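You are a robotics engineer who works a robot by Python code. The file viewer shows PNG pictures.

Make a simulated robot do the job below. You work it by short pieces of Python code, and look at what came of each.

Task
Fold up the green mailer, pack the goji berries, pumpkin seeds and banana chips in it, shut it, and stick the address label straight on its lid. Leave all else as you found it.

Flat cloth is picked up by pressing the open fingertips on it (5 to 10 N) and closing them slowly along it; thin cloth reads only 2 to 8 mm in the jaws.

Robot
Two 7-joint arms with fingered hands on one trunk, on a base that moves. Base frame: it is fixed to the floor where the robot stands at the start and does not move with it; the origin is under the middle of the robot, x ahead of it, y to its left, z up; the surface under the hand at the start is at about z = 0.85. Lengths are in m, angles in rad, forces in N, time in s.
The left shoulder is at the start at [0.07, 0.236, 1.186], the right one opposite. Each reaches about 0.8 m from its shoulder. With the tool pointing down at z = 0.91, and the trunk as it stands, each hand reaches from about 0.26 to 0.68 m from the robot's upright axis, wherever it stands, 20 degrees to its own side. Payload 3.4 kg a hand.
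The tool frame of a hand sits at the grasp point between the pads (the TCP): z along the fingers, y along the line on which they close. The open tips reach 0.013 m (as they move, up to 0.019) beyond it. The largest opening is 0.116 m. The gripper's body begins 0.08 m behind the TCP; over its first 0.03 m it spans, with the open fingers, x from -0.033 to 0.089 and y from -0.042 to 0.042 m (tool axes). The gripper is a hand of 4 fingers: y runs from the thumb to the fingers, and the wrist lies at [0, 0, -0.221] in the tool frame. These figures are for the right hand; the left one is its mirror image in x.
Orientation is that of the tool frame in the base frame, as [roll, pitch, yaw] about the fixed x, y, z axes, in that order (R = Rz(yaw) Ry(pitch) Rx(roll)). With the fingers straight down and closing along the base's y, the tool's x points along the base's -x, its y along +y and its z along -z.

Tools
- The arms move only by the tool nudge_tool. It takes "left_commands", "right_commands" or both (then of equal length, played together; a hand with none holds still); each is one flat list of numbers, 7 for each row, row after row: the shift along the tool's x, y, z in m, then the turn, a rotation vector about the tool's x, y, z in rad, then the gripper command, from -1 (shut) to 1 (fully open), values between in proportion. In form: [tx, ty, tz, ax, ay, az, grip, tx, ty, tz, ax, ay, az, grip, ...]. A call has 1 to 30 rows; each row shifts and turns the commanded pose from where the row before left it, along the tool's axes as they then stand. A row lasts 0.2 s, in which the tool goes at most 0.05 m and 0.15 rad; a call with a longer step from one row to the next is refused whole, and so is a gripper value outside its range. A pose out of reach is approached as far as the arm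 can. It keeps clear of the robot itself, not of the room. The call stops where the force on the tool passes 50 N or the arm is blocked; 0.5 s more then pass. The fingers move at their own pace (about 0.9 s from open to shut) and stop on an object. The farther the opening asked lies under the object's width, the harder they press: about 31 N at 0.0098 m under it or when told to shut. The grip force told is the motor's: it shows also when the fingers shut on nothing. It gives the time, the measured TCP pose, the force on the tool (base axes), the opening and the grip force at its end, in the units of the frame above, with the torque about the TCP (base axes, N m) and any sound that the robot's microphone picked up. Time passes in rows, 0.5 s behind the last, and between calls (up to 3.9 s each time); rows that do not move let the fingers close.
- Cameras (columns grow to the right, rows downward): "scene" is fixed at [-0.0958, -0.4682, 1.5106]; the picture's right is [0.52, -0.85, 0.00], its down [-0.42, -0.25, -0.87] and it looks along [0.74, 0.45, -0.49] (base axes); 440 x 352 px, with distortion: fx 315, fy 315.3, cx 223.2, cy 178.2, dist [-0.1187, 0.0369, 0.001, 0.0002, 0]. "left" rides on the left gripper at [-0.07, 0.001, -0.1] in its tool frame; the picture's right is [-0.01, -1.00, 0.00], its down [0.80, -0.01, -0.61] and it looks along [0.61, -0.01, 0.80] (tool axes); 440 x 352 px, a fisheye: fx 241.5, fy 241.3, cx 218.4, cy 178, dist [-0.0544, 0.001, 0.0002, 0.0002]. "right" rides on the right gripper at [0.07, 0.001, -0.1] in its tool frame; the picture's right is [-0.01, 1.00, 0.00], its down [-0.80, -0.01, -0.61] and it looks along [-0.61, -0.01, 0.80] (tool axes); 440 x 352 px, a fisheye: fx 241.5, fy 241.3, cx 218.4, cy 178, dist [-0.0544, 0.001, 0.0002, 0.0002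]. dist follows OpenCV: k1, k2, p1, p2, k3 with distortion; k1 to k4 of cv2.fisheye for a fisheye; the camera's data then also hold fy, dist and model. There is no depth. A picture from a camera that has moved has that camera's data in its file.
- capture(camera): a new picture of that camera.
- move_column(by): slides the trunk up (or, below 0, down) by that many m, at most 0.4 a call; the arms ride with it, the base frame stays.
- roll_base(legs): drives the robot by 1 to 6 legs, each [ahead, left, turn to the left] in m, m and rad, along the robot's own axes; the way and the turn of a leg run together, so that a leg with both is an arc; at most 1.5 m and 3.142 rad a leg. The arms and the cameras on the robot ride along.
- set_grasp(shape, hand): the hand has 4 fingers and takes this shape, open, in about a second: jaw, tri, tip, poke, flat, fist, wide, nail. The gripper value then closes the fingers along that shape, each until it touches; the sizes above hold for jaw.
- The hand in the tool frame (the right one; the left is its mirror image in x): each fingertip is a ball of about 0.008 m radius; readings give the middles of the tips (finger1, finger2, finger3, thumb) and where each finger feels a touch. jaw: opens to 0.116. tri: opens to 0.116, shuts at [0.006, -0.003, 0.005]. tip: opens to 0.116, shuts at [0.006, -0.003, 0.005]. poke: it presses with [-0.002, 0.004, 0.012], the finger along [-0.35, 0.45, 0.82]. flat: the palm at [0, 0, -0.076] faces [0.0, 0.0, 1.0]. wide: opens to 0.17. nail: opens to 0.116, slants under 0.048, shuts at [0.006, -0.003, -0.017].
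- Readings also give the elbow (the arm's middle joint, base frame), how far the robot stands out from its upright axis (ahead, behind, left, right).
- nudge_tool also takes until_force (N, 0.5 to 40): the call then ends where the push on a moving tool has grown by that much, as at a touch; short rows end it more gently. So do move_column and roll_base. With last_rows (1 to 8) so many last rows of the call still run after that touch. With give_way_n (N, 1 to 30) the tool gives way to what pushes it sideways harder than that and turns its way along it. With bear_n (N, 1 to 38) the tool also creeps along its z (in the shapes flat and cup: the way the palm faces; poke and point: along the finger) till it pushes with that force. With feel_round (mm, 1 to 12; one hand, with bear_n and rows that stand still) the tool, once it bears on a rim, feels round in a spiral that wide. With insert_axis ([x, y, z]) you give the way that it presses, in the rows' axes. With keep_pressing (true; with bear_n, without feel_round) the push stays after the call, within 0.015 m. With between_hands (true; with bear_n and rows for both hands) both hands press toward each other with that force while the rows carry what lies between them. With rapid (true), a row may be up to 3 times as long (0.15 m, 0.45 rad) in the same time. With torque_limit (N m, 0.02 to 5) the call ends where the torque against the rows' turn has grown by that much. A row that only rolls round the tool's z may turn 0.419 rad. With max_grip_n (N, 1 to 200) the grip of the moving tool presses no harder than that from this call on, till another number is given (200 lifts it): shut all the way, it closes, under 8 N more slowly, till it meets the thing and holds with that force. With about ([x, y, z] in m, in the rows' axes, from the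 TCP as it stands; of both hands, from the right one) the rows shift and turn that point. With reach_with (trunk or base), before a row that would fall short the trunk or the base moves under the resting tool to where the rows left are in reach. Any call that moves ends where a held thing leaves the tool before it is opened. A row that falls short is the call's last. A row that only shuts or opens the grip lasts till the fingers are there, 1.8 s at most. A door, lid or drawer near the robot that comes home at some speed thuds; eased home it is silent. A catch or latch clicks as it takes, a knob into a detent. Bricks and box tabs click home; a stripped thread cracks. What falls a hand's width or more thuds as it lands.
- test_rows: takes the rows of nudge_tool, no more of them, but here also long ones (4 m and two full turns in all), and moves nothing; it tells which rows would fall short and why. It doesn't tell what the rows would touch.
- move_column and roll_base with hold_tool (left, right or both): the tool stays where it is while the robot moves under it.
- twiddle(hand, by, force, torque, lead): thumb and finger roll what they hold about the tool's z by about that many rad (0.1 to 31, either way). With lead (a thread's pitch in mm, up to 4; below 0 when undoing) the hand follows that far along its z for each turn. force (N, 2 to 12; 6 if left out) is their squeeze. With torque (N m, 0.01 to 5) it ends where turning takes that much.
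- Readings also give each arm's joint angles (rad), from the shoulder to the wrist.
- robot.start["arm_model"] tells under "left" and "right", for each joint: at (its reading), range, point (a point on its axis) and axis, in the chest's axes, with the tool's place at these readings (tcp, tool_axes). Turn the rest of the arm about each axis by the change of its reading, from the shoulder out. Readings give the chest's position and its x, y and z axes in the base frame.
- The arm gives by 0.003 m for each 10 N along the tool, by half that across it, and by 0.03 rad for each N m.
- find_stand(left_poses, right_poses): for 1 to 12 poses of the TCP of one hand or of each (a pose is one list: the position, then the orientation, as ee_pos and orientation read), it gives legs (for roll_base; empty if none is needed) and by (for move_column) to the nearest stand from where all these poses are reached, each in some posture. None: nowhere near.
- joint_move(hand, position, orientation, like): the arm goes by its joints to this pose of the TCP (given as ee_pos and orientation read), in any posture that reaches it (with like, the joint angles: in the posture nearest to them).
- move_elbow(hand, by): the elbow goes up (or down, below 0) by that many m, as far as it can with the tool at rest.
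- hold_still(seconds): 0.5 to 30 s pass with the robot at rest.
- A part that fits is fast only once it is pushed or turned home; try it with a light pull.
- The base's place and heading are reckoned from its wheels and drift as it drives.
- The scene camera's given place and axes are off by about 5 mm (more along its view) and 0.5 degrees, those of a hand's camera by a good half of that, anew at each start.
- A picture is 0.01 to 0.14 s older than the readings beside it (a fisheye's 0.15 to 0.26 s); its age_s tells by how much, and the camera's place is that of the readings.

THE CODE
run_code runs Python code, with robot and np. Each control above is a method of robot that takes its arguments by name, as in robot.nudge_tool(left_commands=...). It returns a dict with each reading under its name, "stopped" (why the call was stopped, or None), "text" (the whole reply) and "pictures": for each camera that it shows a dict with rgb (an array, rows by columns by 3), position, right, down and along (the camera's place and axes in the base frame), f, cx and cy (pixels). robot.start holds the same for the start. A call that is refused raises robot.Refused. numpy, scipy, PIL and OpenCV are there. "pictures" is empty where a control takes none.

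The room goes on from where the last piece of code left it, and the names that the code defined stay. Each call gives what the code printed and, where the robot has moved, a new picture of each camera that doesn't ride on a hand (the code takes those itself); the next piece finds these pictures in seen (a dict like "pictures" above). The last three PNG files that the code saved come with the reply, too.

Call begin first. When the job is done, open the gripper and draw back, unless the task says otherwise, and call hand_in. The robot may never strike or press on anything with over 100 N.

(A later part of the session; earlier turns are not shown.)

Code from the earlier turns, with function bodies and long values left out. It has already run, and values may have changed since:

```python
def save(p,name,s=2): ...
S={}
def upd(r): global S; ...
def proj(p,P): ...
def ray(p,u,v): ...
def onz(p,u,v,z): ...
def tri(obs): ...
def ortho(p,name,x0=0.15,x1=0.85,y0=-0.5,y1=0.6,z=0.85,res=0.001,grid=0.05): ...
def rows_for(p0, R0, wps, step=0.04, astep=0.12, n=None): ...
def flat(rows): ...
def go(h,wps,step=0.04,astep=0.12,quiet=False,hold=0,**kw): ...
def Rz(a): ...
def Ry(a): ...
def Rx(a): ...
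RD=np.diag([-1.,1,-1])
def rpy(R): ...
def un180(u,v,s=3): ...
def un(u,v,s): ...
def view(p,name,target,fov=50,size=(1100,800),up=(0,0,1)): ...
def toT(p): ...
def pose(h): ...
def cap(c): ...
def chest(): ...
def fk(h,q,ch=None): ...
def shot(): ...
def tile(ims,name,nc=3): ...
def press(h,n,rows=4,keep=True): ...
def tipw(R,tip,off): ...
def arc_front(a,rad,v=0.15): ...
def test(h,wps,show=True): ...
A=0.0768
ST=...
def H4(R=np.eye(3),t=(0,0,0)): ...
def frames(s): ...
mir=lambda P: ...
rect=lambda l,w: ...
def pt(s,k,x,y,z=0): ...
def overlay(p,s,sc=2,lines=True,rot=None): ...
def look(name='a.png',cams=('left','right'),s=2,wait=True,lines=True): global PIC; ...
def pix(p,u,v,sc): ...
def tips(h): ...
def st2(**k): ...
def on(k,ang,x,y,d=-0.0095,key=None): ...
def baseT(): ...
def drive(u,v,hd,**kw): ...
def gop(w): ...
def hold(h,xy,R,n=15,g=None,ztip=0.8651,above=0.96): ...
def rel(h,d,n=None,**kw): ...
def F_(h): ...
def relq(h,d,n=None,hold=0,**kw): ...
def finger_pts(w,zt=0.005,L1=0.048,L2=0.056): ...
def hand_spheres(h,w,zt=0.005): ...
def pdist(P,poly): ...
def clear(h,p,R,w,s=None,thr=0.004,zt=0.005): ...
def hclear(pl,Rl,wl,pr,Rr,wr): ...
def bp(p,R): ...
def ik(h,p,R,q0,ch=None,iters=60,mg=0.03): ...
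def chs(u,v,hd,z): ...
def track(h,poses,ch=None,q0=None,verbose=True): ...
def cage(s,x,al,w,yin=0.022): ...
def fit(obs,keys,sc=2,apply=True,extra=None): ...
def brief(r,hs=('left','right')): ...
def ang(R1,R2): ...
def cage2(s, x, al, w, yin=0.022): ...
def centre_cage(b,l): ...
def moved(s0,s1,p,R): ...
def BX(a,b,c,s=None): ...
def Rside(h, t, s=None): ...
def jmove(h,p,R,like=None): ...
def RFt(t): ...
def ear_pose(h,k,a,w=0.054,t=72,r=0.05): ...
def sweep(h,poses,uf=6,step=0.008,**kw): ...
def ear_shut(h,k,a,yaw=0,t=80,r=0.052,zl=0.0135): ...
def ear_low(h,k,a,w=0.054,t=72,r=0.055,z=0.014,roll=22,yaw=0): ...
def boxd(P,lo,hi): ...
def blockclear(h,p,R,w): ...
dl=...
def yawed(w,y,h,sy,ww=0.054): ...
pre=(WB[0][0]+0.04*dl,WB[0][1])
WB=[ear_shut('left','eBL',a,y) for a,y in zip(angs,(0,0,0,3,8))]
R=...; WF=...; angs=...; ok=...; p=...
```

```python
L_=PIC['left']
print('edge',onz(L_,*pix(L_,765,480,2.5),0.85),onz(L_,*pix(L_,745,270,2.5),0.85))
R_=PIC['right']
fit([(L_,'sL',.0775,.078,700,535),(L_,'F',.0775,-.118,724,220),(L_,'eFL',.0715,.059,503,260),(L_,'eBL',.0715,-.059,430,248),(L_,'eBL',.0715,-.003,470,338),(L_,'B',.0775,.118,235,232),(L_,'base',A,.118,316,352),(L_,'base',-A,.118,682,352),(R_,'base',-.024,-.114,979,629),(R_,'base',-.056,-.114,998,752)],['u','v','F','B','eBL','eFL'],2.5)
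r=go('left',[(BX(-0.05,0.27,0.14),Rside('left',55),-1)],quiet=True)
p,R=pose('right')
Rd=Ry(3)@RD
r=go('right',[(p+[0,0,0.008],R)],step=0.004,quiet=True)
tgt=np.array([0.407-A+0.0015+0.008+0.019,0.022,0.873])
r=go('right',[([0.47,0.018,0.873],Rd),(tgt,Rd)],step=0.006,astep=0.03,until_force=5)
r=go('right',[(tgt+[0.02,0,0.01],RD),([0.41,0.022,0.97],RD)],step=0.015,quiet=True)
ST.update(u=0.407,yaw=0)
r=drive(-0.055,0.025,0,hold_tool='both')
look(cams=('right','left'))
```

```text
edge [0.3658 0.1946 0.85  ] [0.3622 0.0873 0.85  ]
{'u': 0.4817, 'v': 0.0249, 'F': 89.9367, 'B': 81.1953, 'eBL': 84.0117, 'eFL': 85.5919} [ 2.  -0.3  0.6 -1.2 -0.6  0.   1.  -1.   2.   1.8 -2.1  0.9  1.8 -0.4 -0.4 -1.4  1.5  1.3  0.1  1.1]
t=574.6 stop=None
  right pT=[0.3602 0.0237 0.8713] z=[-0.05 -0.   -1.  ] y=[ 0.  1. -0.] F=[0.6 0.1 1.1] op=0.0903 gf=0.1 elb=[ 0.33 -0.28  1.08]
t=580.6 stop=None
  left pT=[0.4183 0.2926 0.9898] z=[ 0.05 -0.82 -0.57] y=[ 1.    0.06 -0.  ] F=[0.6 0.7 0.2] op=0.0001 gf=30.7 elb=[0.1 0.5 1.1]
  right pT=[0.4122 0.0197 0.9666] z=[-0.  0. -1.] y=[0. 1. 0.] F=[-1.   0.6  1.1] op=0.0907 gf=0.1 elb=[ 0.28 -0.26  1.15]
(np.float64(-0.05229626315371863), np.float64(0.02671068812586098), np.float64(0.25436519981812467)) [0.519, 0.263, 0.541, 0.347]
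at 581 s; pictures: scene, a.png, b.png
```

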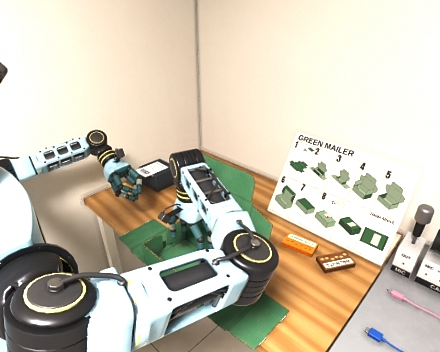

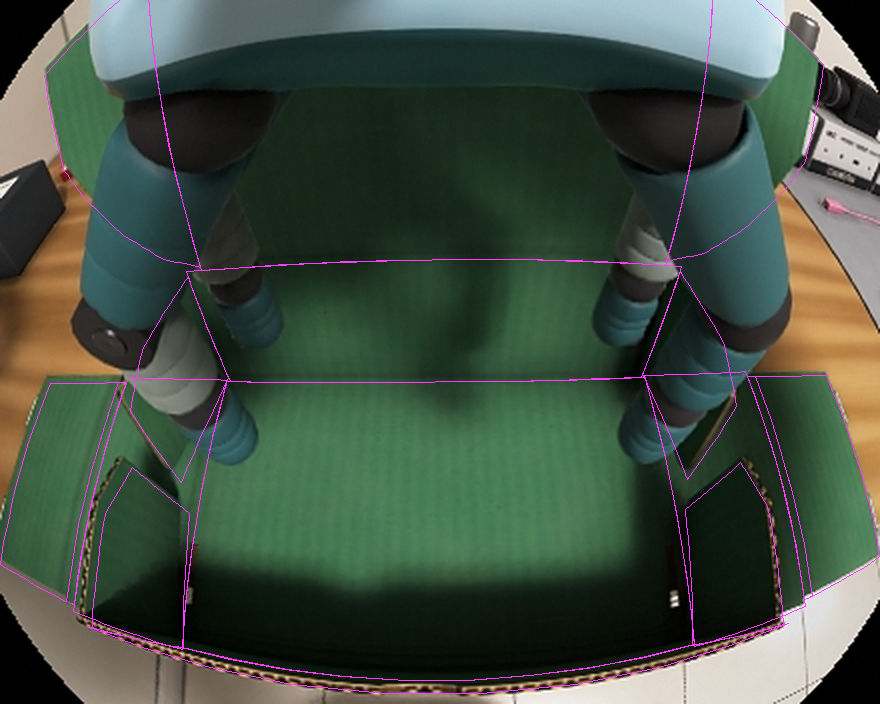

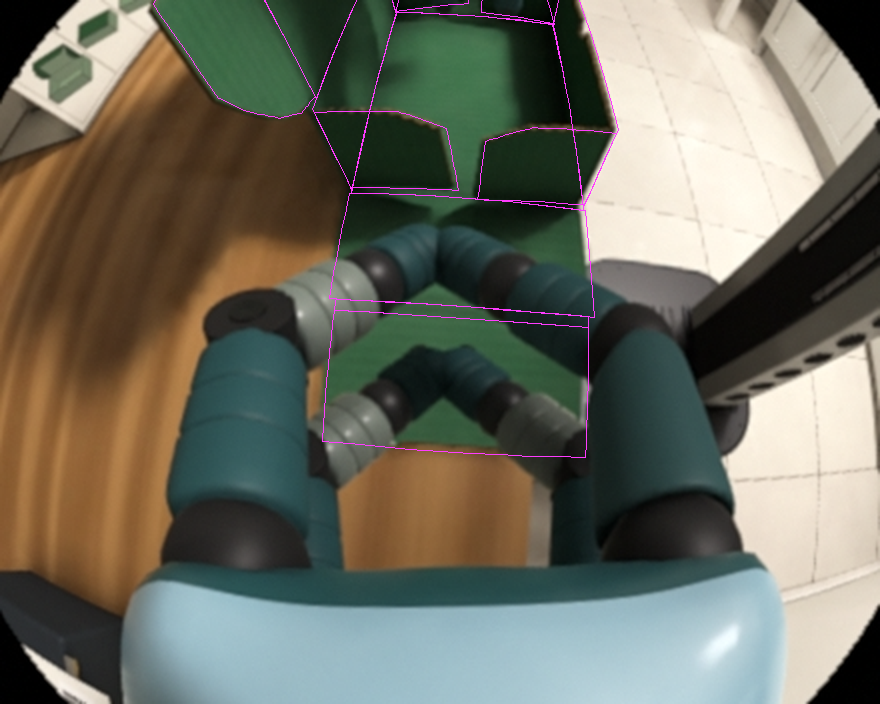

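```python
R_,L_=PIC['right'],PIC['left']
fit([(R_,'iL',.0755,-.071,47,377),(R_,'iR',.0755,.071,827,372),(R_,'F',.0775,-.118,80,620),(R_,'F',.0775,.118,784,625),(R_,'eFL',.0715,.059,122,458),(R_,'eFR',.0715,-.059,745,459),(R_,'sR',.0775,-.078,806,598),
  (L_,'F',.0775,-.118,615,130),(L_,'B',.0775,.118,313,108),(L_,'base',A,.118,350,190),(L_,'base',-A,.118,581,206)],['u','v','yaw','F','B','eFL','eFR'],2)
RR=Rz(ST['yaw'])@RD
r=hold('right',BX(0.012,-0.04,0)[:2],RR,26,g=gop(0.05),above=0.94)
def raise_pose(h,th,r=0.066,eng=0.014,t0=58,k=0.6):
    sg=1 if h=='left' else -1; key='sL' if h=='left' else 'sR'
    R0=Ry(-(t0+k*max(th,0)))@(Rz(180)@RD if h=='left' else RD)
    R=Rz(ST['yaw'])@Rx(sg*max(th,0))@R0
    tip=pt(st2(**{key:th}),key,r,sg*(0.078-eng),-0.0095)
    return tip-R@np.array([sg*0.019,0,0.005]),R
ths=(-22,0,15,35,55,72,88)
WR=[raise_pose('left',th,eng=0.014+max(th,0)*0.00015) for th in ths]
for w,th in zip(WR,ths): print(th,w[0],clear('left',*w,0,st2(sL=max(th,0))))
pre=[(WR[0][0]+[-0.04,0.03,0.09],WR[0][1]),(WR[0][0]+[-0.04,0,0],WR[0][1])]
print(ang(pose('left')[1],pre[0][1]))
track('left',pre+WR); test('left',pre+WR)
```

```text
{'u': 0.4099, 'v': 0.0258, 'yaw': -0.2571, 'F': 88.394, 'B': 84.1713, 'eFL': 82.4406, 'eFR': 82.7478} [-1.8 -0.3  1.5 -0.3 -2.  -0.5 -0.3  1.1 -0.  -1.3 -0.   0.3  1.6 -2.2  0.6  0.5  0.1  0.5 -1.7  0.4 -1.1  1.1]
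t=585.4 stop=None
  right pT=[ 0.4218 -0.014   0.8654] z=[ 0.  0. -1.] y=[0. 1. 0.] F=[-1.1 -0.2 26.5] op=0.0497 gf=0.0 elb=[ 0.26 -0.28  1.11]
  | right_touch: [[0.019, 0.0367, 0.0138], [-0.0176, 0.0361, 0.0135], [-0.0181, -0.0353, 0.0135], [0.0193, -0.0357, 0.0133]]
-22 [0.3324 0.2043 0.8045] {}
0 [0.3325 0.2126 0.8285] {'tipo+:sL': 0, 'fino+:sL': -8, 'tipo-:sL': 0, 'tipo-:rL': 1, 'fino-:sL': -4, 'fino-:rL': -8, 'fino-:iL': -8}
15 [0.337  0.2168 0.8444] {'tipo+:sL': 0, 'fino+:sL': -6, 'tipo-:sL': 0, 'tipo-:rL': 1, 'fino-:sL': -3, 'fino-:rL': -6, 'fino-:iL': -6}
35 [0.3435 0.2162 0.8671] {'tipo+:sL': 0, 'fino+:sL': -4, 'tipo-:sL': 0, 'tipo-:rL': 1, 'fino-:sL': -1, 'fino-:rL': -4, 'fino-:iL': -4}
55 [0.3503 0.2078 0.8892] {'tipo+:sL': 0, 'fino+:sL': -1, 'tipo-:sL': 0, 'tipo-:rL': 1, 'fino-:sL': 1, 'fino-:rL': -1, 'fino-:iL': -1}
72 [0.3563 0.1946 0.9053] {'tipo+:sL': 0, 'fino+:sL': 2, 'tipo-:sL': 0, 'tipo-:rL': 1, 'fino-:sL': 3, 'fino-:rL': 2, 'fino-:iL': 2}
88 [0.3619 0.1778 0.9164] {'tipo+:eFL': 1, 'tipo+:sL': 0, 'fino+:sL': 4, 'tipo-:eFL': 1, 'tipo-:sL': 0, 'tipo-:rL': 1, 'fino-:rL': 4, 'fino-:iL': 4}
135.69738208721938
   left 14 [-0.31  1.13 -0.86  2.48 -0.74 -1.16 -0.01] elb [-0.01  0.5   1.08] wr [0.1  0.23 0.99]
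   left 0 [-0.27  0.89 -0.96  2.2  -0.85 -1.06  0.01] elb [-0.02  0.46  1.03] wr [0.1  0.21 0.92]
   left 0 [-0.17  0.85 -0.93  2.14 -0.73 -1.01 -0.07] elb [-0.    0.45  1.02] wr [0.14 0.21 0.92]
   left 0 [-0.18  0.92 -0.9   2.24 -0.68 -1.05 -0.09] elb [-0.    0.47  1.03] wr [0.14 0.21 0.95]
   left 0 [-0.17  0.85 -0.97  2.18 -0.95 -1.16 -0.22] elb [-0.    0.45  1.02] wr [0.13 0.2  0.93]
   left 0 [-0.13  0.83 -1.05  2.08 -1.24 -1.22 -0.37] elb [0.   0.45 1.01] wr [0.13 0.19 0.9 ]
   left 0 [-0.07  0.89 -1.12  2.03 -1.44 -1.18 -0.55] elb [0.01 0.46 1.02] wr [0.13 0.21 0.89]
   left 0 [-0.01  0.98 -1.15  2.05 -1.53 -1.06 -0.73] elb [0.02 0.48 1.04] wr [0.14 0.24 0.89]
   left 0 [ 0.06  1.08 -1.15  2.11 -1.52 -0.87 -0.94] elb [0.03 0.49 1.07] wr [0.16 0.26 0.91]
left hand would fall short: row 1, 2 (row 1: joint 4 at its end (1 is at the shoulder); short by 0.06 m and 0.838 rad; another posture of the arm reaches the last pose; with reach_with the robot looks for a place from which the rows are in reach)
at 585 s; pictures: scene
```

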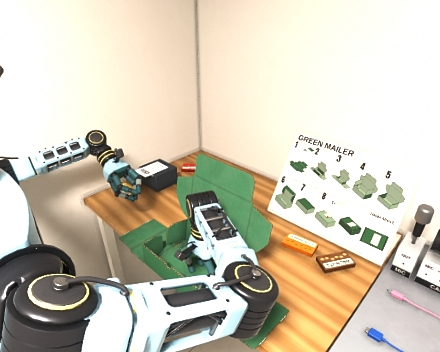

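```python
p,R=pose('right'); r=go('right',[(p+[0,0,0.02],R)],step=0.008,quiet=True)
r=drive(-0.145,0.025,0,hold_tool='both')
r=hold('right',BX(0.012,-0.04,0)[:2],RR,26,g=gop(0.05),above=0.88)
mid=(BX(-0.10,0.26,0.13),Rz(-45)@Ry(-35)@Rz(180)@RD); print(ang(pose('left')[1],mid[1]),ang(mid[1],pre[0][1]))
track('left',[mid]+pre+WR); t=test('left',[mid]+pre+WR)
```

```text
t=589.2 stop=None
  left pT=[0.4185 0.2898 0.9897] z=[ 0.05 -0.82 -0.57] y=[ 1.    0.06 -0.  ] F=[0.8 0.5 0.3] op=0.0001 gf=30.7 elb=[0.1  0.44 1.1 ]
  right pT=[ 0.4218 -0.0151  0.8746] z=[-0. -0. -1.] y=[ 0.01  1.   -0.  ] F=[ 0.2  0.2 -0.1] op=0.0496 gf=0.1 elb=[ 0.19 -0.21  1.13]
(np.float64(-0.14891164166768517), np.float64(0.03009722538432621), np.float64(-0.03211369774728823)) [0.619, 0.263, 0.501, 0.308]
t=592.8 stop=None
  right pT=[ 0.421  -0.0128  0.8671] z=[ 0.  0. -1.] y=[0. 1. 0.] F=[ 2.  -0.9 25.9] op=0.0503 gf=0.0 elb=[ 0.18 -0.2   1.12]
  | right_touch: [[0.02, 0.0359, 0.0131], [-0.0162, 0.0359, 0.0138], [-0.0169, -0.0359, 0.0138], [0.0197, -0.0362, 0.0132]]
150.89435610588762 50.036939236197405
   left 0 [ 0.29  1.44 -0.42  2.15  1.51 -0.93 -1.76] elb [-0.04  0.53  1.18] wr [0.22 0.38 1.16]
   left 0 [-0.15  0.95 -0.64  2.36 -0.33 -1.05 -0.34] elb [-0.08  0.48  1.04] wr [0.1  0.24 1.01]
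   left 0 [-0.14  0.72 -0.78  2.05 -0.6  -0.91 -0.25] elb [-0.09  0.43  1.  ] wr [0.1  0.21 0.92]
   left 0 [-0.03  0.68 -0.77  1.95 -0.5  -0.88 -0.31] elb [-0.06  0.42  0.99] wr [0.14 0.21 0.92]
   left 0 [-0.02  0.73 -0.75  2.04 -0.43 -0.92 -0.35] elb [-0.06  0.43  1.  ] wr [0.14 0.21 0.95]
   left 0 [-0.02  0.69 -0.81  1.99 -0.75 -1.   -0.39] elb [-0.06  0.42  0.99] wr [0.13 0.2  0.93]
   left 0 [ 0.01  0.69 -0.9   1.91 -1.09 -1.02 -0.47] elb [-0.06  0.42  0.99] wr [0.13 0.19 0.9 ]
   left 0 [ 0.07  0.76 -0.98  1.86 -1.32 -0.97 -0.58] elb [-0.05  0.43  1.  ] wr [0.13 0.21 0.89]
   left 0 [ 0.15  0.85 -1.03  1.87 -1.42 -0.85 -0.72] elb [-0.03  0.45  1.02] wr [0.14 0.24 0.89]
   left 0 [ 0.23  0.94 -1.06  1.91 -1.42 -0.67 -0.91] elb [-0.02  0.47  1.04] wr [0.16 0.26 0.91]
every row is in reach
at 593 s; pictures: scene
```

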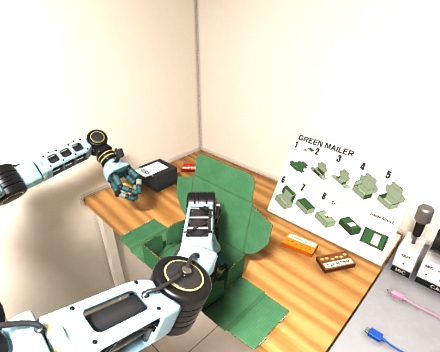

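```python
r=go('left',[mid]+pre,step=0.025,astep=0.12)
r=go('left',[(WR[0][0]+[-0.012,0,0],WR[0][1])],step=0.01,until_force=3)
print(S['left_joint angles'],tips('left'))
look(cams=('left','right'))
```

```text
t=601.8 stop=None
  left pT=[0.2914 0.2043 0.8057] z=[ 0.85 -0.   -0.53] y=[-0. -1. -0.] F=[ 0.2 -0.5  0.1] op=0.0001 gf=30.6 elb=[-0.09  0.43  1.  ]
t=604.6 stop=None
  left pT=[0.3219 0.2047 0.8043] z=[ 0.85 -0.   -0.53] y=[-0.01 -1.   -0.  ] F=[ 0.  -0.5  0.3] op=0.0001 gf=31.0 elb=[-0.07  0.42  0.99]
[-0.051, 0.7, -0.789, 1.981, -0.531, -0.899, -0.283] [[0.3154 0.1982 0.7866]
 [0.3354 0.1999 0.8181]
 [0.3359 0.209  0.8179]
 [0.3144 0.2069 0.7868]]
at 605 s; pictures: scene, a.png, b.png
```

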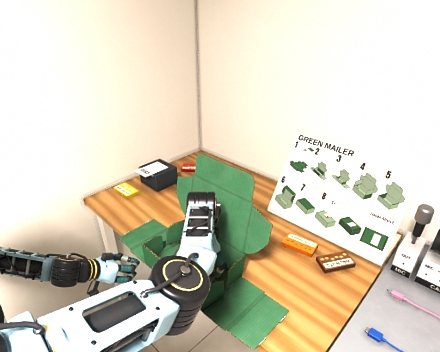

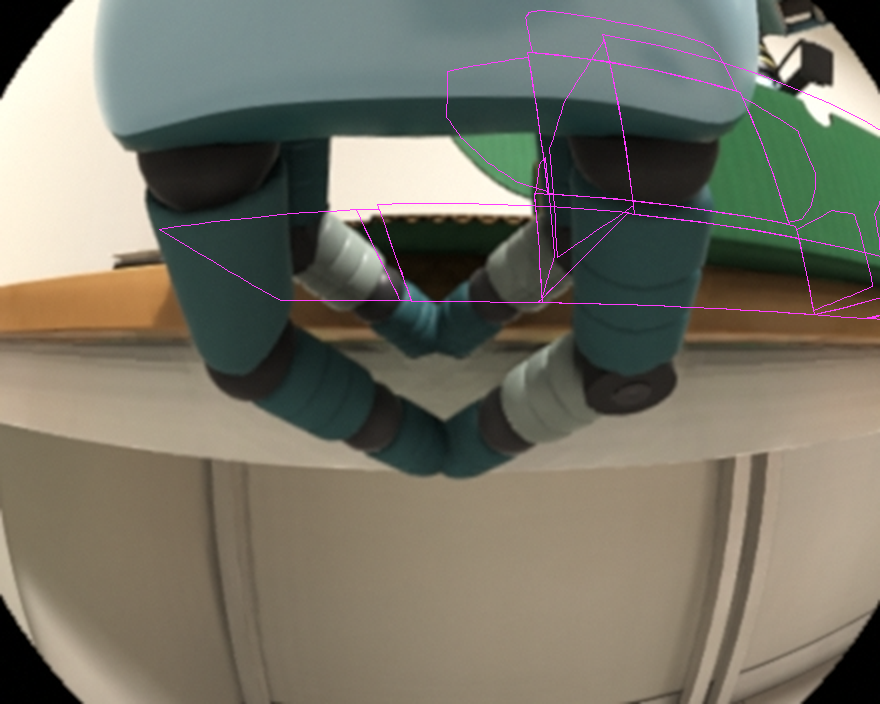

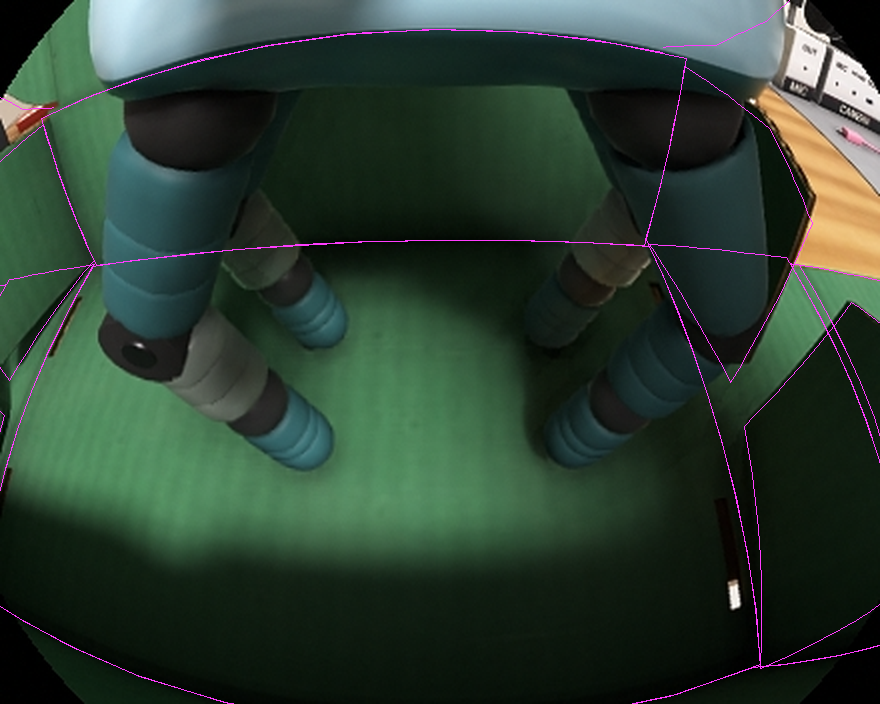

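```python
ST['u']+=0.002
ths=(-22,-5,10,30,50,68,80)
WR=[raise_pose('left',th,eng=0.014+max(th,0)*0.00015) for th in ths]
ok=sweep('left',WR,uf=6)
ST.update(sL=82); look(cams=('left','right'))
```

```text
left [0.3337 0.2032 0.8046] [ 0.3  0.2 -0.6] op 0.0001 None  []
   left [0.3349 0.2126 0.8214] [ 0.6 -0.5 -1.6] op 0.0001 [None, [0.0261, 0.023, -0.0177], None, None]  []
   left [0.3386 0.2167 0.8383] [-0.5 -0.2 -3.4] op 0.0001 [None, [0.0262, 0.0235, -0.0179], None, None]  []
   left [0.3435 0.2176 0.8626] [-0.2  3.2 -2.6] op 0.0001 [None, [0.0265, 0.0222, -0.0169], None, None]  []
   left [0.349  0.2113 0.8827] [-1.3  2.6 -1.1] op 0.0001 [None, [0.0279, 0.0195, -0.0169], [0.0259, -0.0184, -0.0128], None]  []
   left [0.3575 0.1968 0.9027] [ 0.1  0.7 -1.1] op 0.0001 None  []
   left [0.3617 0.1873 0.9115] [-0.4  1.3 -0.9] op 0.0001 None  []
at 617 s; pictures: scene, a.png, b.png
```

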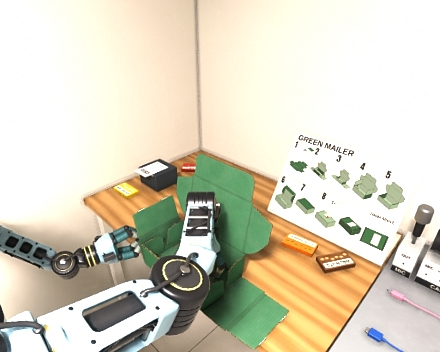

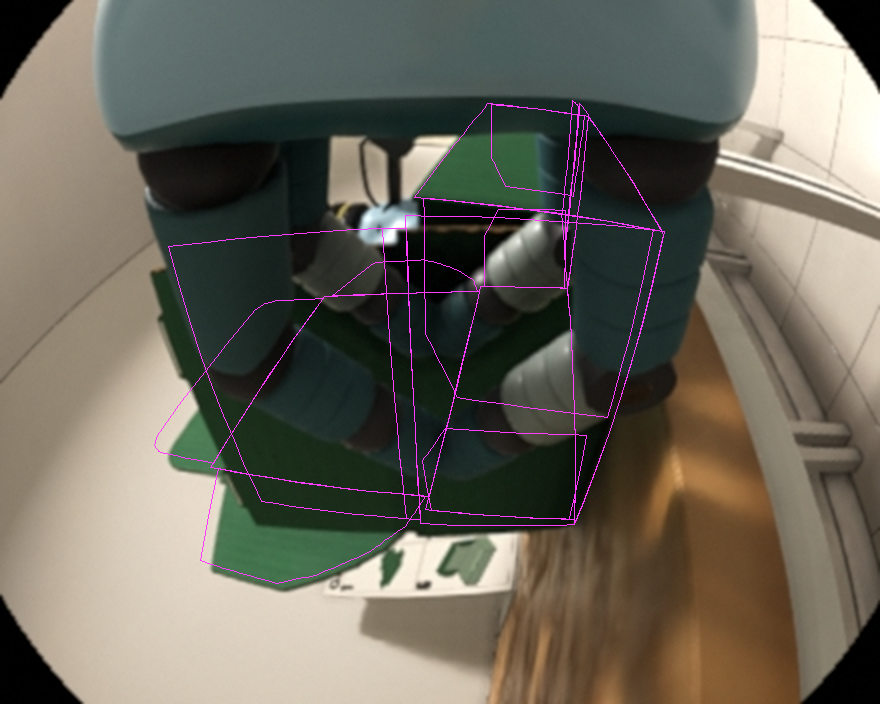

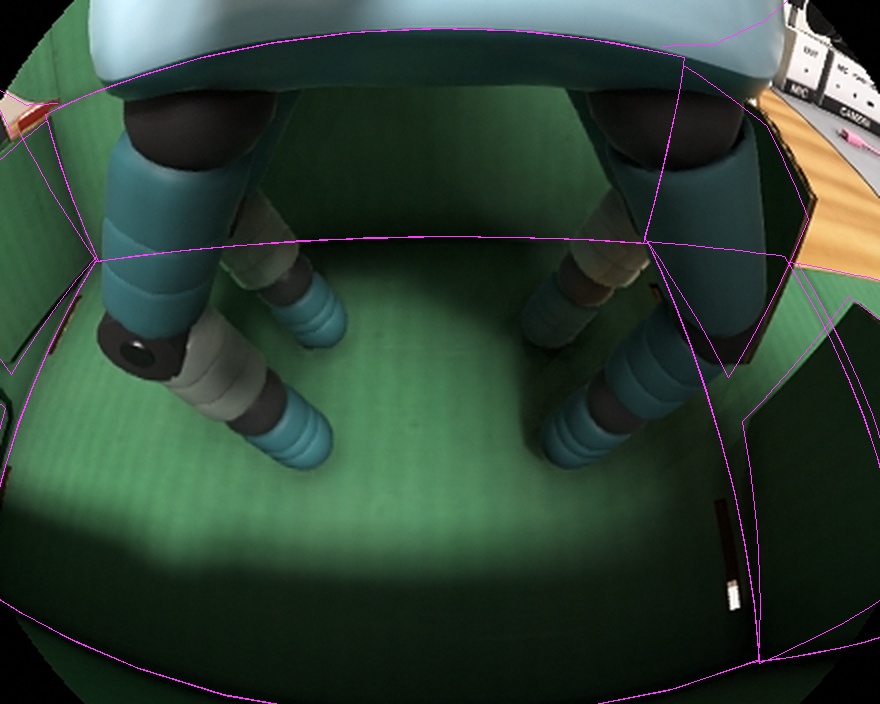

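```python
ST['u']-=0.002
ok=sweep('left',[raise_pose('left',th,eng=0.028) for th in (87,92)],uf=4,step=0.003)
overlay(cap('left'),st2(sL=90)).save('b.png')
r=go('left',[raise_pose('left',th,eng=0.026) for th in (70,50,38)],step=0.012,quiet=True)
p,R=pose('left')
r=go('left',[(p+[-0.06,0.02,0.01],R),(BX(-0.12,0.27,0.12),Rz(-45)@Ry(-45)@Rz(180)@RD,1)],step=0.02)
ST.update(sL=55); look(cams=('left',),s=2.5)
```

```text
left [0.3632 0.1792 0.9162] [-0.5  1.9 -0.4] op 0.0001 None  []
   left [0.3625 0.1741 0.9192] [ 0.1  3.8 -0.9] op 0.0001 None  []
t=626.2 stop=None
  left pT=[0.2888 0.2994 0.9717] z=[ 0.5  -0.5  -0.71] y=[-0.71 -0.71 -0.  ] F=[-0.3 -0.2  0.3] op=0.1155 gf=0.0 elb=[-0.01  0.49  1.35]
at 627 s; pictures: scene, b.png, a.png
```

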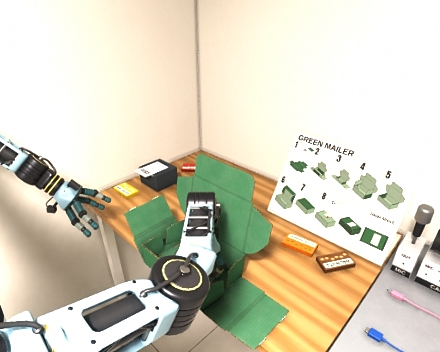

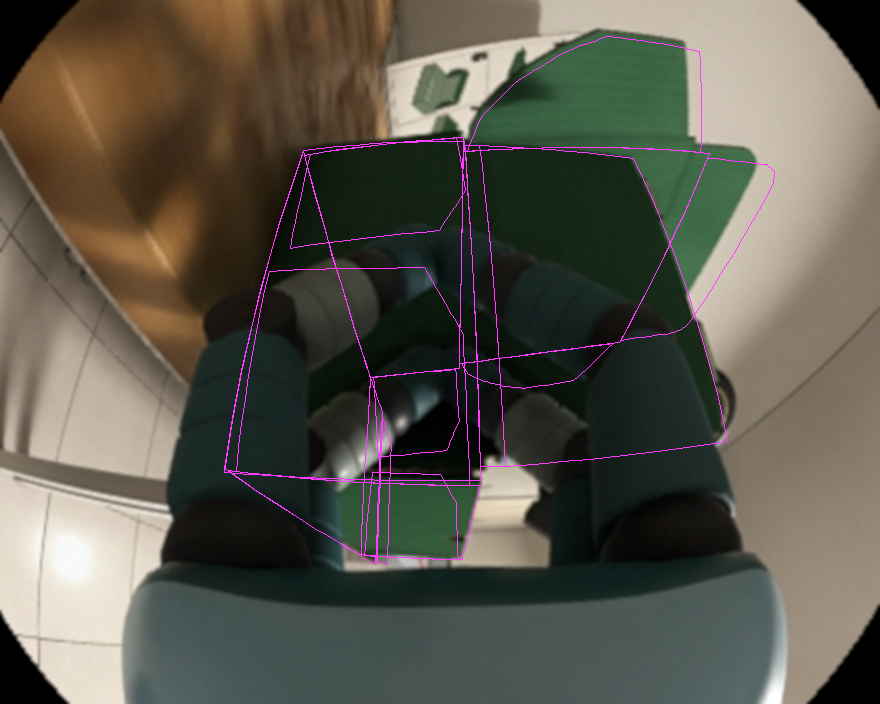

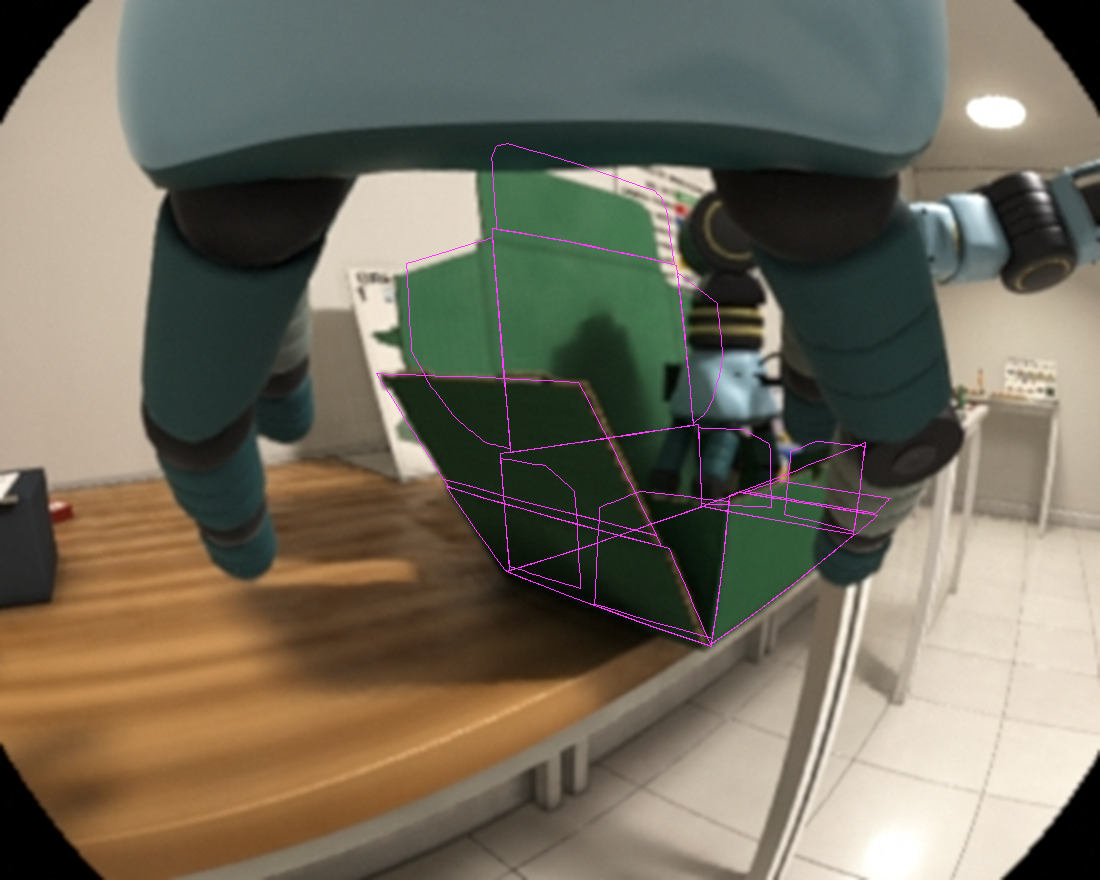

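```python
print(S['left_joint angles'])
r=upd(robot.move_elbow(hand='left',by=-0.2)); brief(r,('left',)); print(S['left_joint angles'])
def roll_pose(h,so,ph,rB=0.055,zA=0.04,cA=0.003,w=None,t=None,du=0.0):
    sg=1 if h=='left' else -1; K='L' if h=='left' else 'R'; s=st2(**{'s'+K:so,'i'+K:ph})
    Bt=pt(s,'i'+K,rB,0,-0.0095)
    Ry0=Rz(ST['yaw']); base=(Rz(180)@RD if h=='left' else RD)
    if w is None:
        At=pt(s,'s'+K,zA,0,-0.0095-cA); d=Ry0.T@(Bt-At); D=np.linalg.norm(d); t=np.degrees(np.arctan2(d[2],-sg*d[1])); w=D-0.016
    R=Ry0@Rx(-sg*t)@base
    p=Bt-R@np.array([0,w/2+0.008,0.005])+Ry0@np.array([du,0,0])
    return p,R,gop(w),w,t,s
RP=[dict(so=44,ph=0,w=0.05,t=78),dict(so=68,ph=12,w=0.05,t=75),dict(so=88,ph=25,w=0.06,t=70),dict(so=91,ph=50,cA=0.012),dict(so=91,ph=75,cA=0.008),dict(so=91,ph=100,cA=0.005),dict(so=91,ph=120,cA=0.002),
    dict(so=91,ph=140,cA=0.0,zA=0.036),dict(so=91,ph=160,cA=0,zA=0.03),dict(so=90,ph=178,cA=0,zA=0.025)]
for k in RP:
    p,R,g,w,t,s=roll_pose('left',**k); print(k['so'],k['ph'],np.round(p,3),'w %.3f t %.0f'%(w,t),clear('left',p,R,w,s,thr=0.003),hclear(p,R,w,*pose('right'),0.05),{k:v for k,v in clear('right',*pose('right'),0.05,s,thr=0.012).items() if 'iL' in k})
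track('left',[roll_pose('left',**k)[:2] for k in RP],chs(-0.04,0.025,0,S['chest position'][2]))
```

```text
[-0.271, 2.194, -0.351, 2.231, 0.506, 0.176, -0.494]
t=628.9 stop=None
  left pT=[0.2887 0.2999 0.9714] z=[ 0.5  -0.5  -0.71] y=[-0.71 -0.71 -0.  ] F=[-0.1  0.2  0.5] op=0.1155 gf=0.1 elb=[-0.07  0.53  1.25]
  | left hand out of reach, approached as far as the arm can: row 1
[0.421, 1.768, -0.801, 2.236, -1.281, 0.422, 1.065]
44 0 [0.411 0.265 0.91 ] w 0.050 t 78 {'tipc+:iL': 0, 'finc+:iL': 1, 'tipo+:iL': 0, 'fino+:iL': 1} 0.196 {}
68 12 [0.411 0.21  0.952] w 0.050 t 75 {'tipc+:iL': 0, 'tipo+:iL': 0} 0.153 {}
88 25 [0.41  0.153 0.956] w 0.060 t 70 {'tipc+:iL': 0, 'tipc-:eFL': 0, 'tipc-:sL': 3, 'tipo+:iL': 0, 'tipo-:eBL': 1, 'tipo-:sL': 3} 0.099 {}
91 50 [0.41  0.14  0.938] w 0.090 t 54 {'tipc+:iL': 0, 'tipo+:iL': 0} 0.069 {}
91 75 [0.41  0.13  0.928] w 0.082 t 42 {'tipc+:iL': 0, 'tipc-:eFL': 2, 'tipo+:iL': 0} 0.048 {}
91 100 [0.41  0.124 0.916] w 0.070 t 28 {'tipc+:iL': 0, 'tipc-:eFL': -1, 'tipo+:iL': 0, 'tipo-:eBL': 0} 0.031 {}
91 120 [0.41  0.123 0.907] w 0.057 t 16 {'tipc+:iL': 0, 'tipc-:eFL': -4, 'tipc-:sL': 2, 'tipo+:iL': 0, 'tipo-:eBL': -3, 'tipo-:sL': 2} 0.029 {}
91 140 [0.41  0.126 0.896] w 0.043 t 7 {'tipc+:iL': 0, 'tipc-:eFL': -6, 'tipc-:sL': 0, 'finc-:eFL': 2, 'tipo+:iL': 0, 'tipo-:eBL': -5, 'tipo-:sL': 0} 0.029 {}
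91 160 [0.41  0.133 0.886] w 0.028 t -1 {'tipc+:iL': 0, 'tipc-:eFL': -6, 'tipc-:sL': 0, 'finc-:eFL': 1, 'tipo+:iL': 0, 'tipo-:eBL': -4, 'tipo-:sL': 0, 'fino-:eBL': 3} 0.027 {}
90 178 [0.41  0.141 0.88 ] w 0.012 t -4 {'tipc+:iL': 0, 'tipc-:eFL': -5, 'tipc-:sL': 0, 'finc-:eFL': 2, 'tipo+:iL': 0, 'tipo-:eBL': -4, 'tipo-:sL': 0} 0.034 {}
   left 0 [ 0.55  0.98 -0.86  1.18 -0.57  1.43  1.22] elb [0.13 0.48 1.08] wr [0.41 0.48 0.96]
   left 0 [ 0.57  1.06 -0.86  1.49 -0.61  1.22  1.41] elb [0.13 0.49 1.09] wr [0.41 0.42 1.01]
   left 0 [ 0.64  1.02 -0.93  1.64 -0.76  1.05  1.58] elb [0.14 0.48 1.09] wr [0.41 0.36 1.03]
   left 0 [ 0.81  1.02 -1.08  1.75 -1.08  0.99  1.9 ] elb [0.16 0.48 1.11] wr [0.41 0.32 1.07]
   left 0 [ 0.96  0.97 -1.19  1.81 -1.34  1.04  2.17] elb [0.18 0.47 1.12] wr [0.41 0.28 1.09]
   left 0 [ 1.09  0.88 -1.3   1.83 -1.57  1.17  2.42] elb [0.2  0.45 1.13] wr [0.41 0.23 1.11]
   left 0 [ 1.17  0.77 -1.38  1.81 -1.71  1.31  2.57] elb [0.23 0.43 1.13] wr [0.41 0.19 1.12]
   left 0 [ 1.22  0.67 -1.45  1.77 -1.8   1.43  2.65] elb [0.25 0.41 1.14] wr [0.41 0.15 1.12]
   left 0 [ 1.25  0.61 -1.5   1.74 -1.85  1.51  2.7 ] elb [0.26 0.39 1.14] wr [0.41 0.13 1.11]
   left 0 [ 1.25  0.59 -1.53  1.72 -1.88  1.54  2.71] elb [0.26 0.39 1.14] wr [0.41 0.13 1.1 ]
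at 629 s; pictures: scene
```

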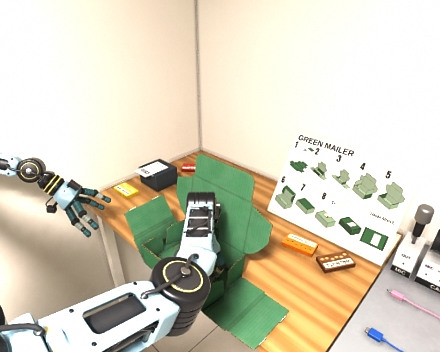

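```python
RP[-2]['zA']=0.026; RP[-1]['zA']=0.022
Rpre=Rx(-70)@Rz(180)@RD
r=go('left',[([0.31,0.34,1.0],Rz(-65)@Ry(-55)@Rz(180)@RD@Rz(-30),gop(0.05))],step=0.02); print(S['left_joint angles'],ang(pose('left')[1],Rpre))
p,R=pose('right'); r=go('right',[(p+[0,0,0.02],R)],step=0.008,quiet=True)
r=drive(-0.04,0.025,0,hold_tool='right')
r=hold('right',BX(0.012,-0.042,0)[:2],RR,26,g=gop(0.05),above=0.88)
p,R,g,w,t,s=roll_pose('left',**RP[0])
track('left',[(p+[0,0.05,0.03],R)]+[roll_pose('left',**k)[:2] for k in RP])
```

```text
t=630.3 stop=None
  left pT=[0.311  0.336  1.0007] z=[ 0.35 -0.74 -0.57] y=[-0.66 -0.63  0.41] F=[-0.5 -0.   0.1] op=0.0410 gf=0.2 elb=[-0.05  0.54  1.21]
[0.564, 1.616, -0.843, 1.82, -0.6, 0.878, 0.672] 54.52510317508099
t=634.6 stop=None
  left pT=[0.4205 0.3294 1.0011] z=[ 0.34 -0.74 -0.57] y=[-0.66 -0.62  0.41] F=[ 0.  -0.2  0.9] op=0.0498 gf=0.0 elb=[0.05 0.53 1.22]
  right pT=[ 0.4172 -0.0168  0.8709] z=[ 0.  0. -1.] y=[0.01 1.   0.  ] F=[ 0.5 -0.3  0.2] op=0.0492 gf=0.1 elb=[ 0.27 -0.29  1.09]
(np.float64(-0.04080991128167495), np.float64(0.02076899470802137), np.float64(-0.14670525677345125)) [0.507, 0.263, 0.574, 0.371]
t=638.0 stop=None
  right pT=[ 0.4219 -0.0135  0.8659] z=[ 0. -0. -1.] y=[ 0.01  1.   -0.  ] F=[ 0.3 -1.7 27.6] op=0.0511 gf=0.0 elb=[ 0.27 -0.28  1.1 ]
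  | right_touch: [[0.0196, 0.0348, 0.0134], [-0.019, 0.0348, 0.0125], [-0.0181, -0.0353, 0.0128], [0.0203, -0.0367, 0.013]]
   left 0 [ 0.66  1.06 -0.96  1.06 -0.48  1.57  1.18] elb [0.14 0.48 1.11] wr [0.41 0.53 0.99]
   left 0 [ 0.61  1.   -0.98  1.14 -0.5   1.43  1.16] elb [0.14 0.47 1.09] wr [0.41 0.48 0.96]
   left 0 [ 0.64  1.09 -0.99  1.46 -0.54  1.21  1.34] elb [0.13 0.49 1.11] wr [0.41 0.42 1.01]
   left 0 [ 0.71  1.05 -1.05  1.62 -0.68  1.03  1.52] elb [0.14 0.48 1.11] wr [0.41 0.36 1.03]
   left 0 [ 0.88  1.05 -1.19  1.74 -1.02  0.95  1.84] elb [0.16 0.48 1.13] wr [0.41 0.32 1.07]
   left 0 [ 1.03  1.   -1.3   1.81 -1.29  0.99  2.14] elb [0.18 0.47 1.14] wr [0.41 0.28 1.09]
   left 0 [ 1.16  0.9  -1.41  1.83 -1.53  1.11  2.4 ] elb [0.21 0.45 1.15] wr [0.41 0.23 1.11]
   left 0 [ 1.24  0.79 -1.48  1.82 -1.68  1.24  2.56] elb [0.23 0.43 1.15] wr [0.41 0.19 1.12]
   left 0 [ 1.28  0.69 -1.55  1.78 -1.76  1.36  2.65] elb [0.25 0.41 1.16] wr [0.41 0.15 1.12]
   left 0 [ 1.28  0.69 -1.57  1.76 -1.79  1.37  2.66] elb [0.25 0.41 1.15] wr [0.41 0.15 1.11]
   left 0 [ 1.28  0.68 -1.59  1.75 -1.81  1.39  2.66] elb [0.25 0.4  1.15] wr [0.41 0.15 1.1 ]
at 638 s; pictures: scene
```

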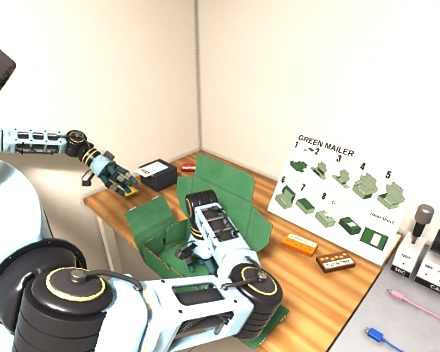

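```python
r=go('left',[(p+[0,0.03,0.07],R),(p+[0,0.02,0.0],R)],step=0.015)
print(S['left_joint angles'],S['stands out'])
look(cams=('left','right'),s=2.5)
```

```text
t=641.5 stop=None
  left pT=[0.4106 0.2856 0.9105] z=[-0.01 -0.98 -0.21] y=[-0.   -0.21  0.98] F=[-0.4  0.1  0.4] op=0.0498 gf=0.1 elb=[0.14 0.48 1.09]
[0.613, 1.007, -0.972, 1.091, -0.501, 1.487, 1.143] [0.508, 0.263, 0.54, 0.365]
at 642 s; pictures: scene, a.png, b.png
```

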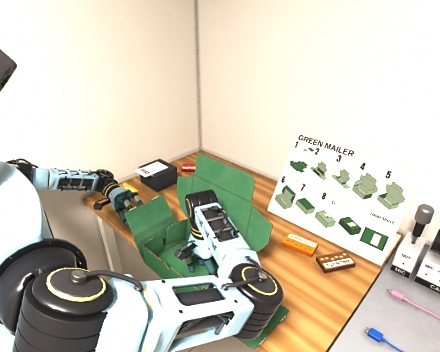

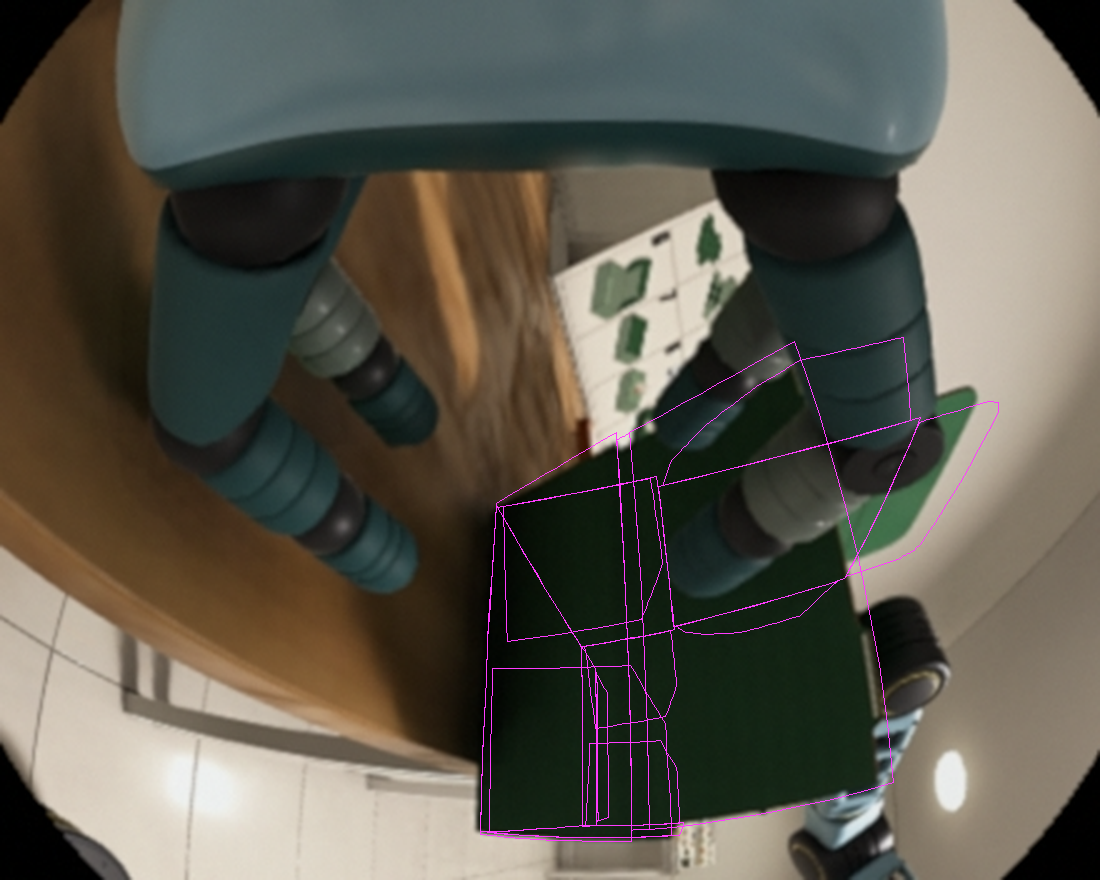

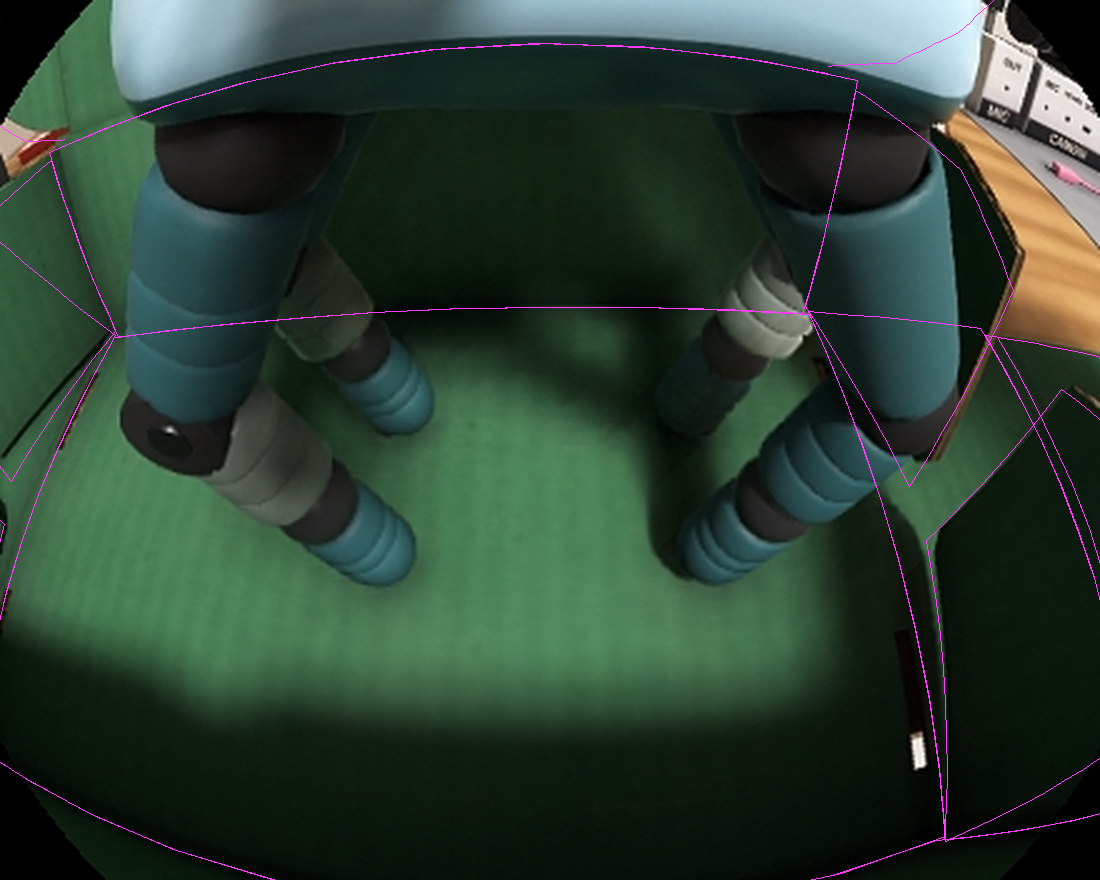

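```python
ok=sweep('left',[roll_pose('left',**k)[:3] for k in RP[:5]],uf=8,step=0.006)
ST.update(sL=91,iL=75,eFL=90,eBL=90); look(cams=('left','right','scene'))
```

```text
left [0.4117 0.2632 0.9111] [ 0.7 -0.1 -0.1] op 0.0498 None  []
   left [0.4109 0.2095 0.9511] [-0.4  0.1  0.7] op 0.0498 [[-0.023, 0.036, 0.0127], None, None, None]  []
   left [0.4103 0.155  0.9566] [-0.   1.1 -0.2] op 0.059 [None, [0.0173, 0.041, 0.0129], None, None]  []
   left [0.4101 0.139  0.9386] [-0.7  0.3  2.2] op 0.0899 [[-0.0191, 0.0532, 0.0118], [0.0193, 0.0525, 0.0108], None, None]  []
   left [0.4091 0.1293 0.9271] [-0.1  1.2  2.3] op 0.0838 [[-0.0186, 0.0505, 0.0104], [0.019, 0.0515, 0.0102], None, None]  []
at 653 s; pictures: scene, a.png, b.png, c.png
```

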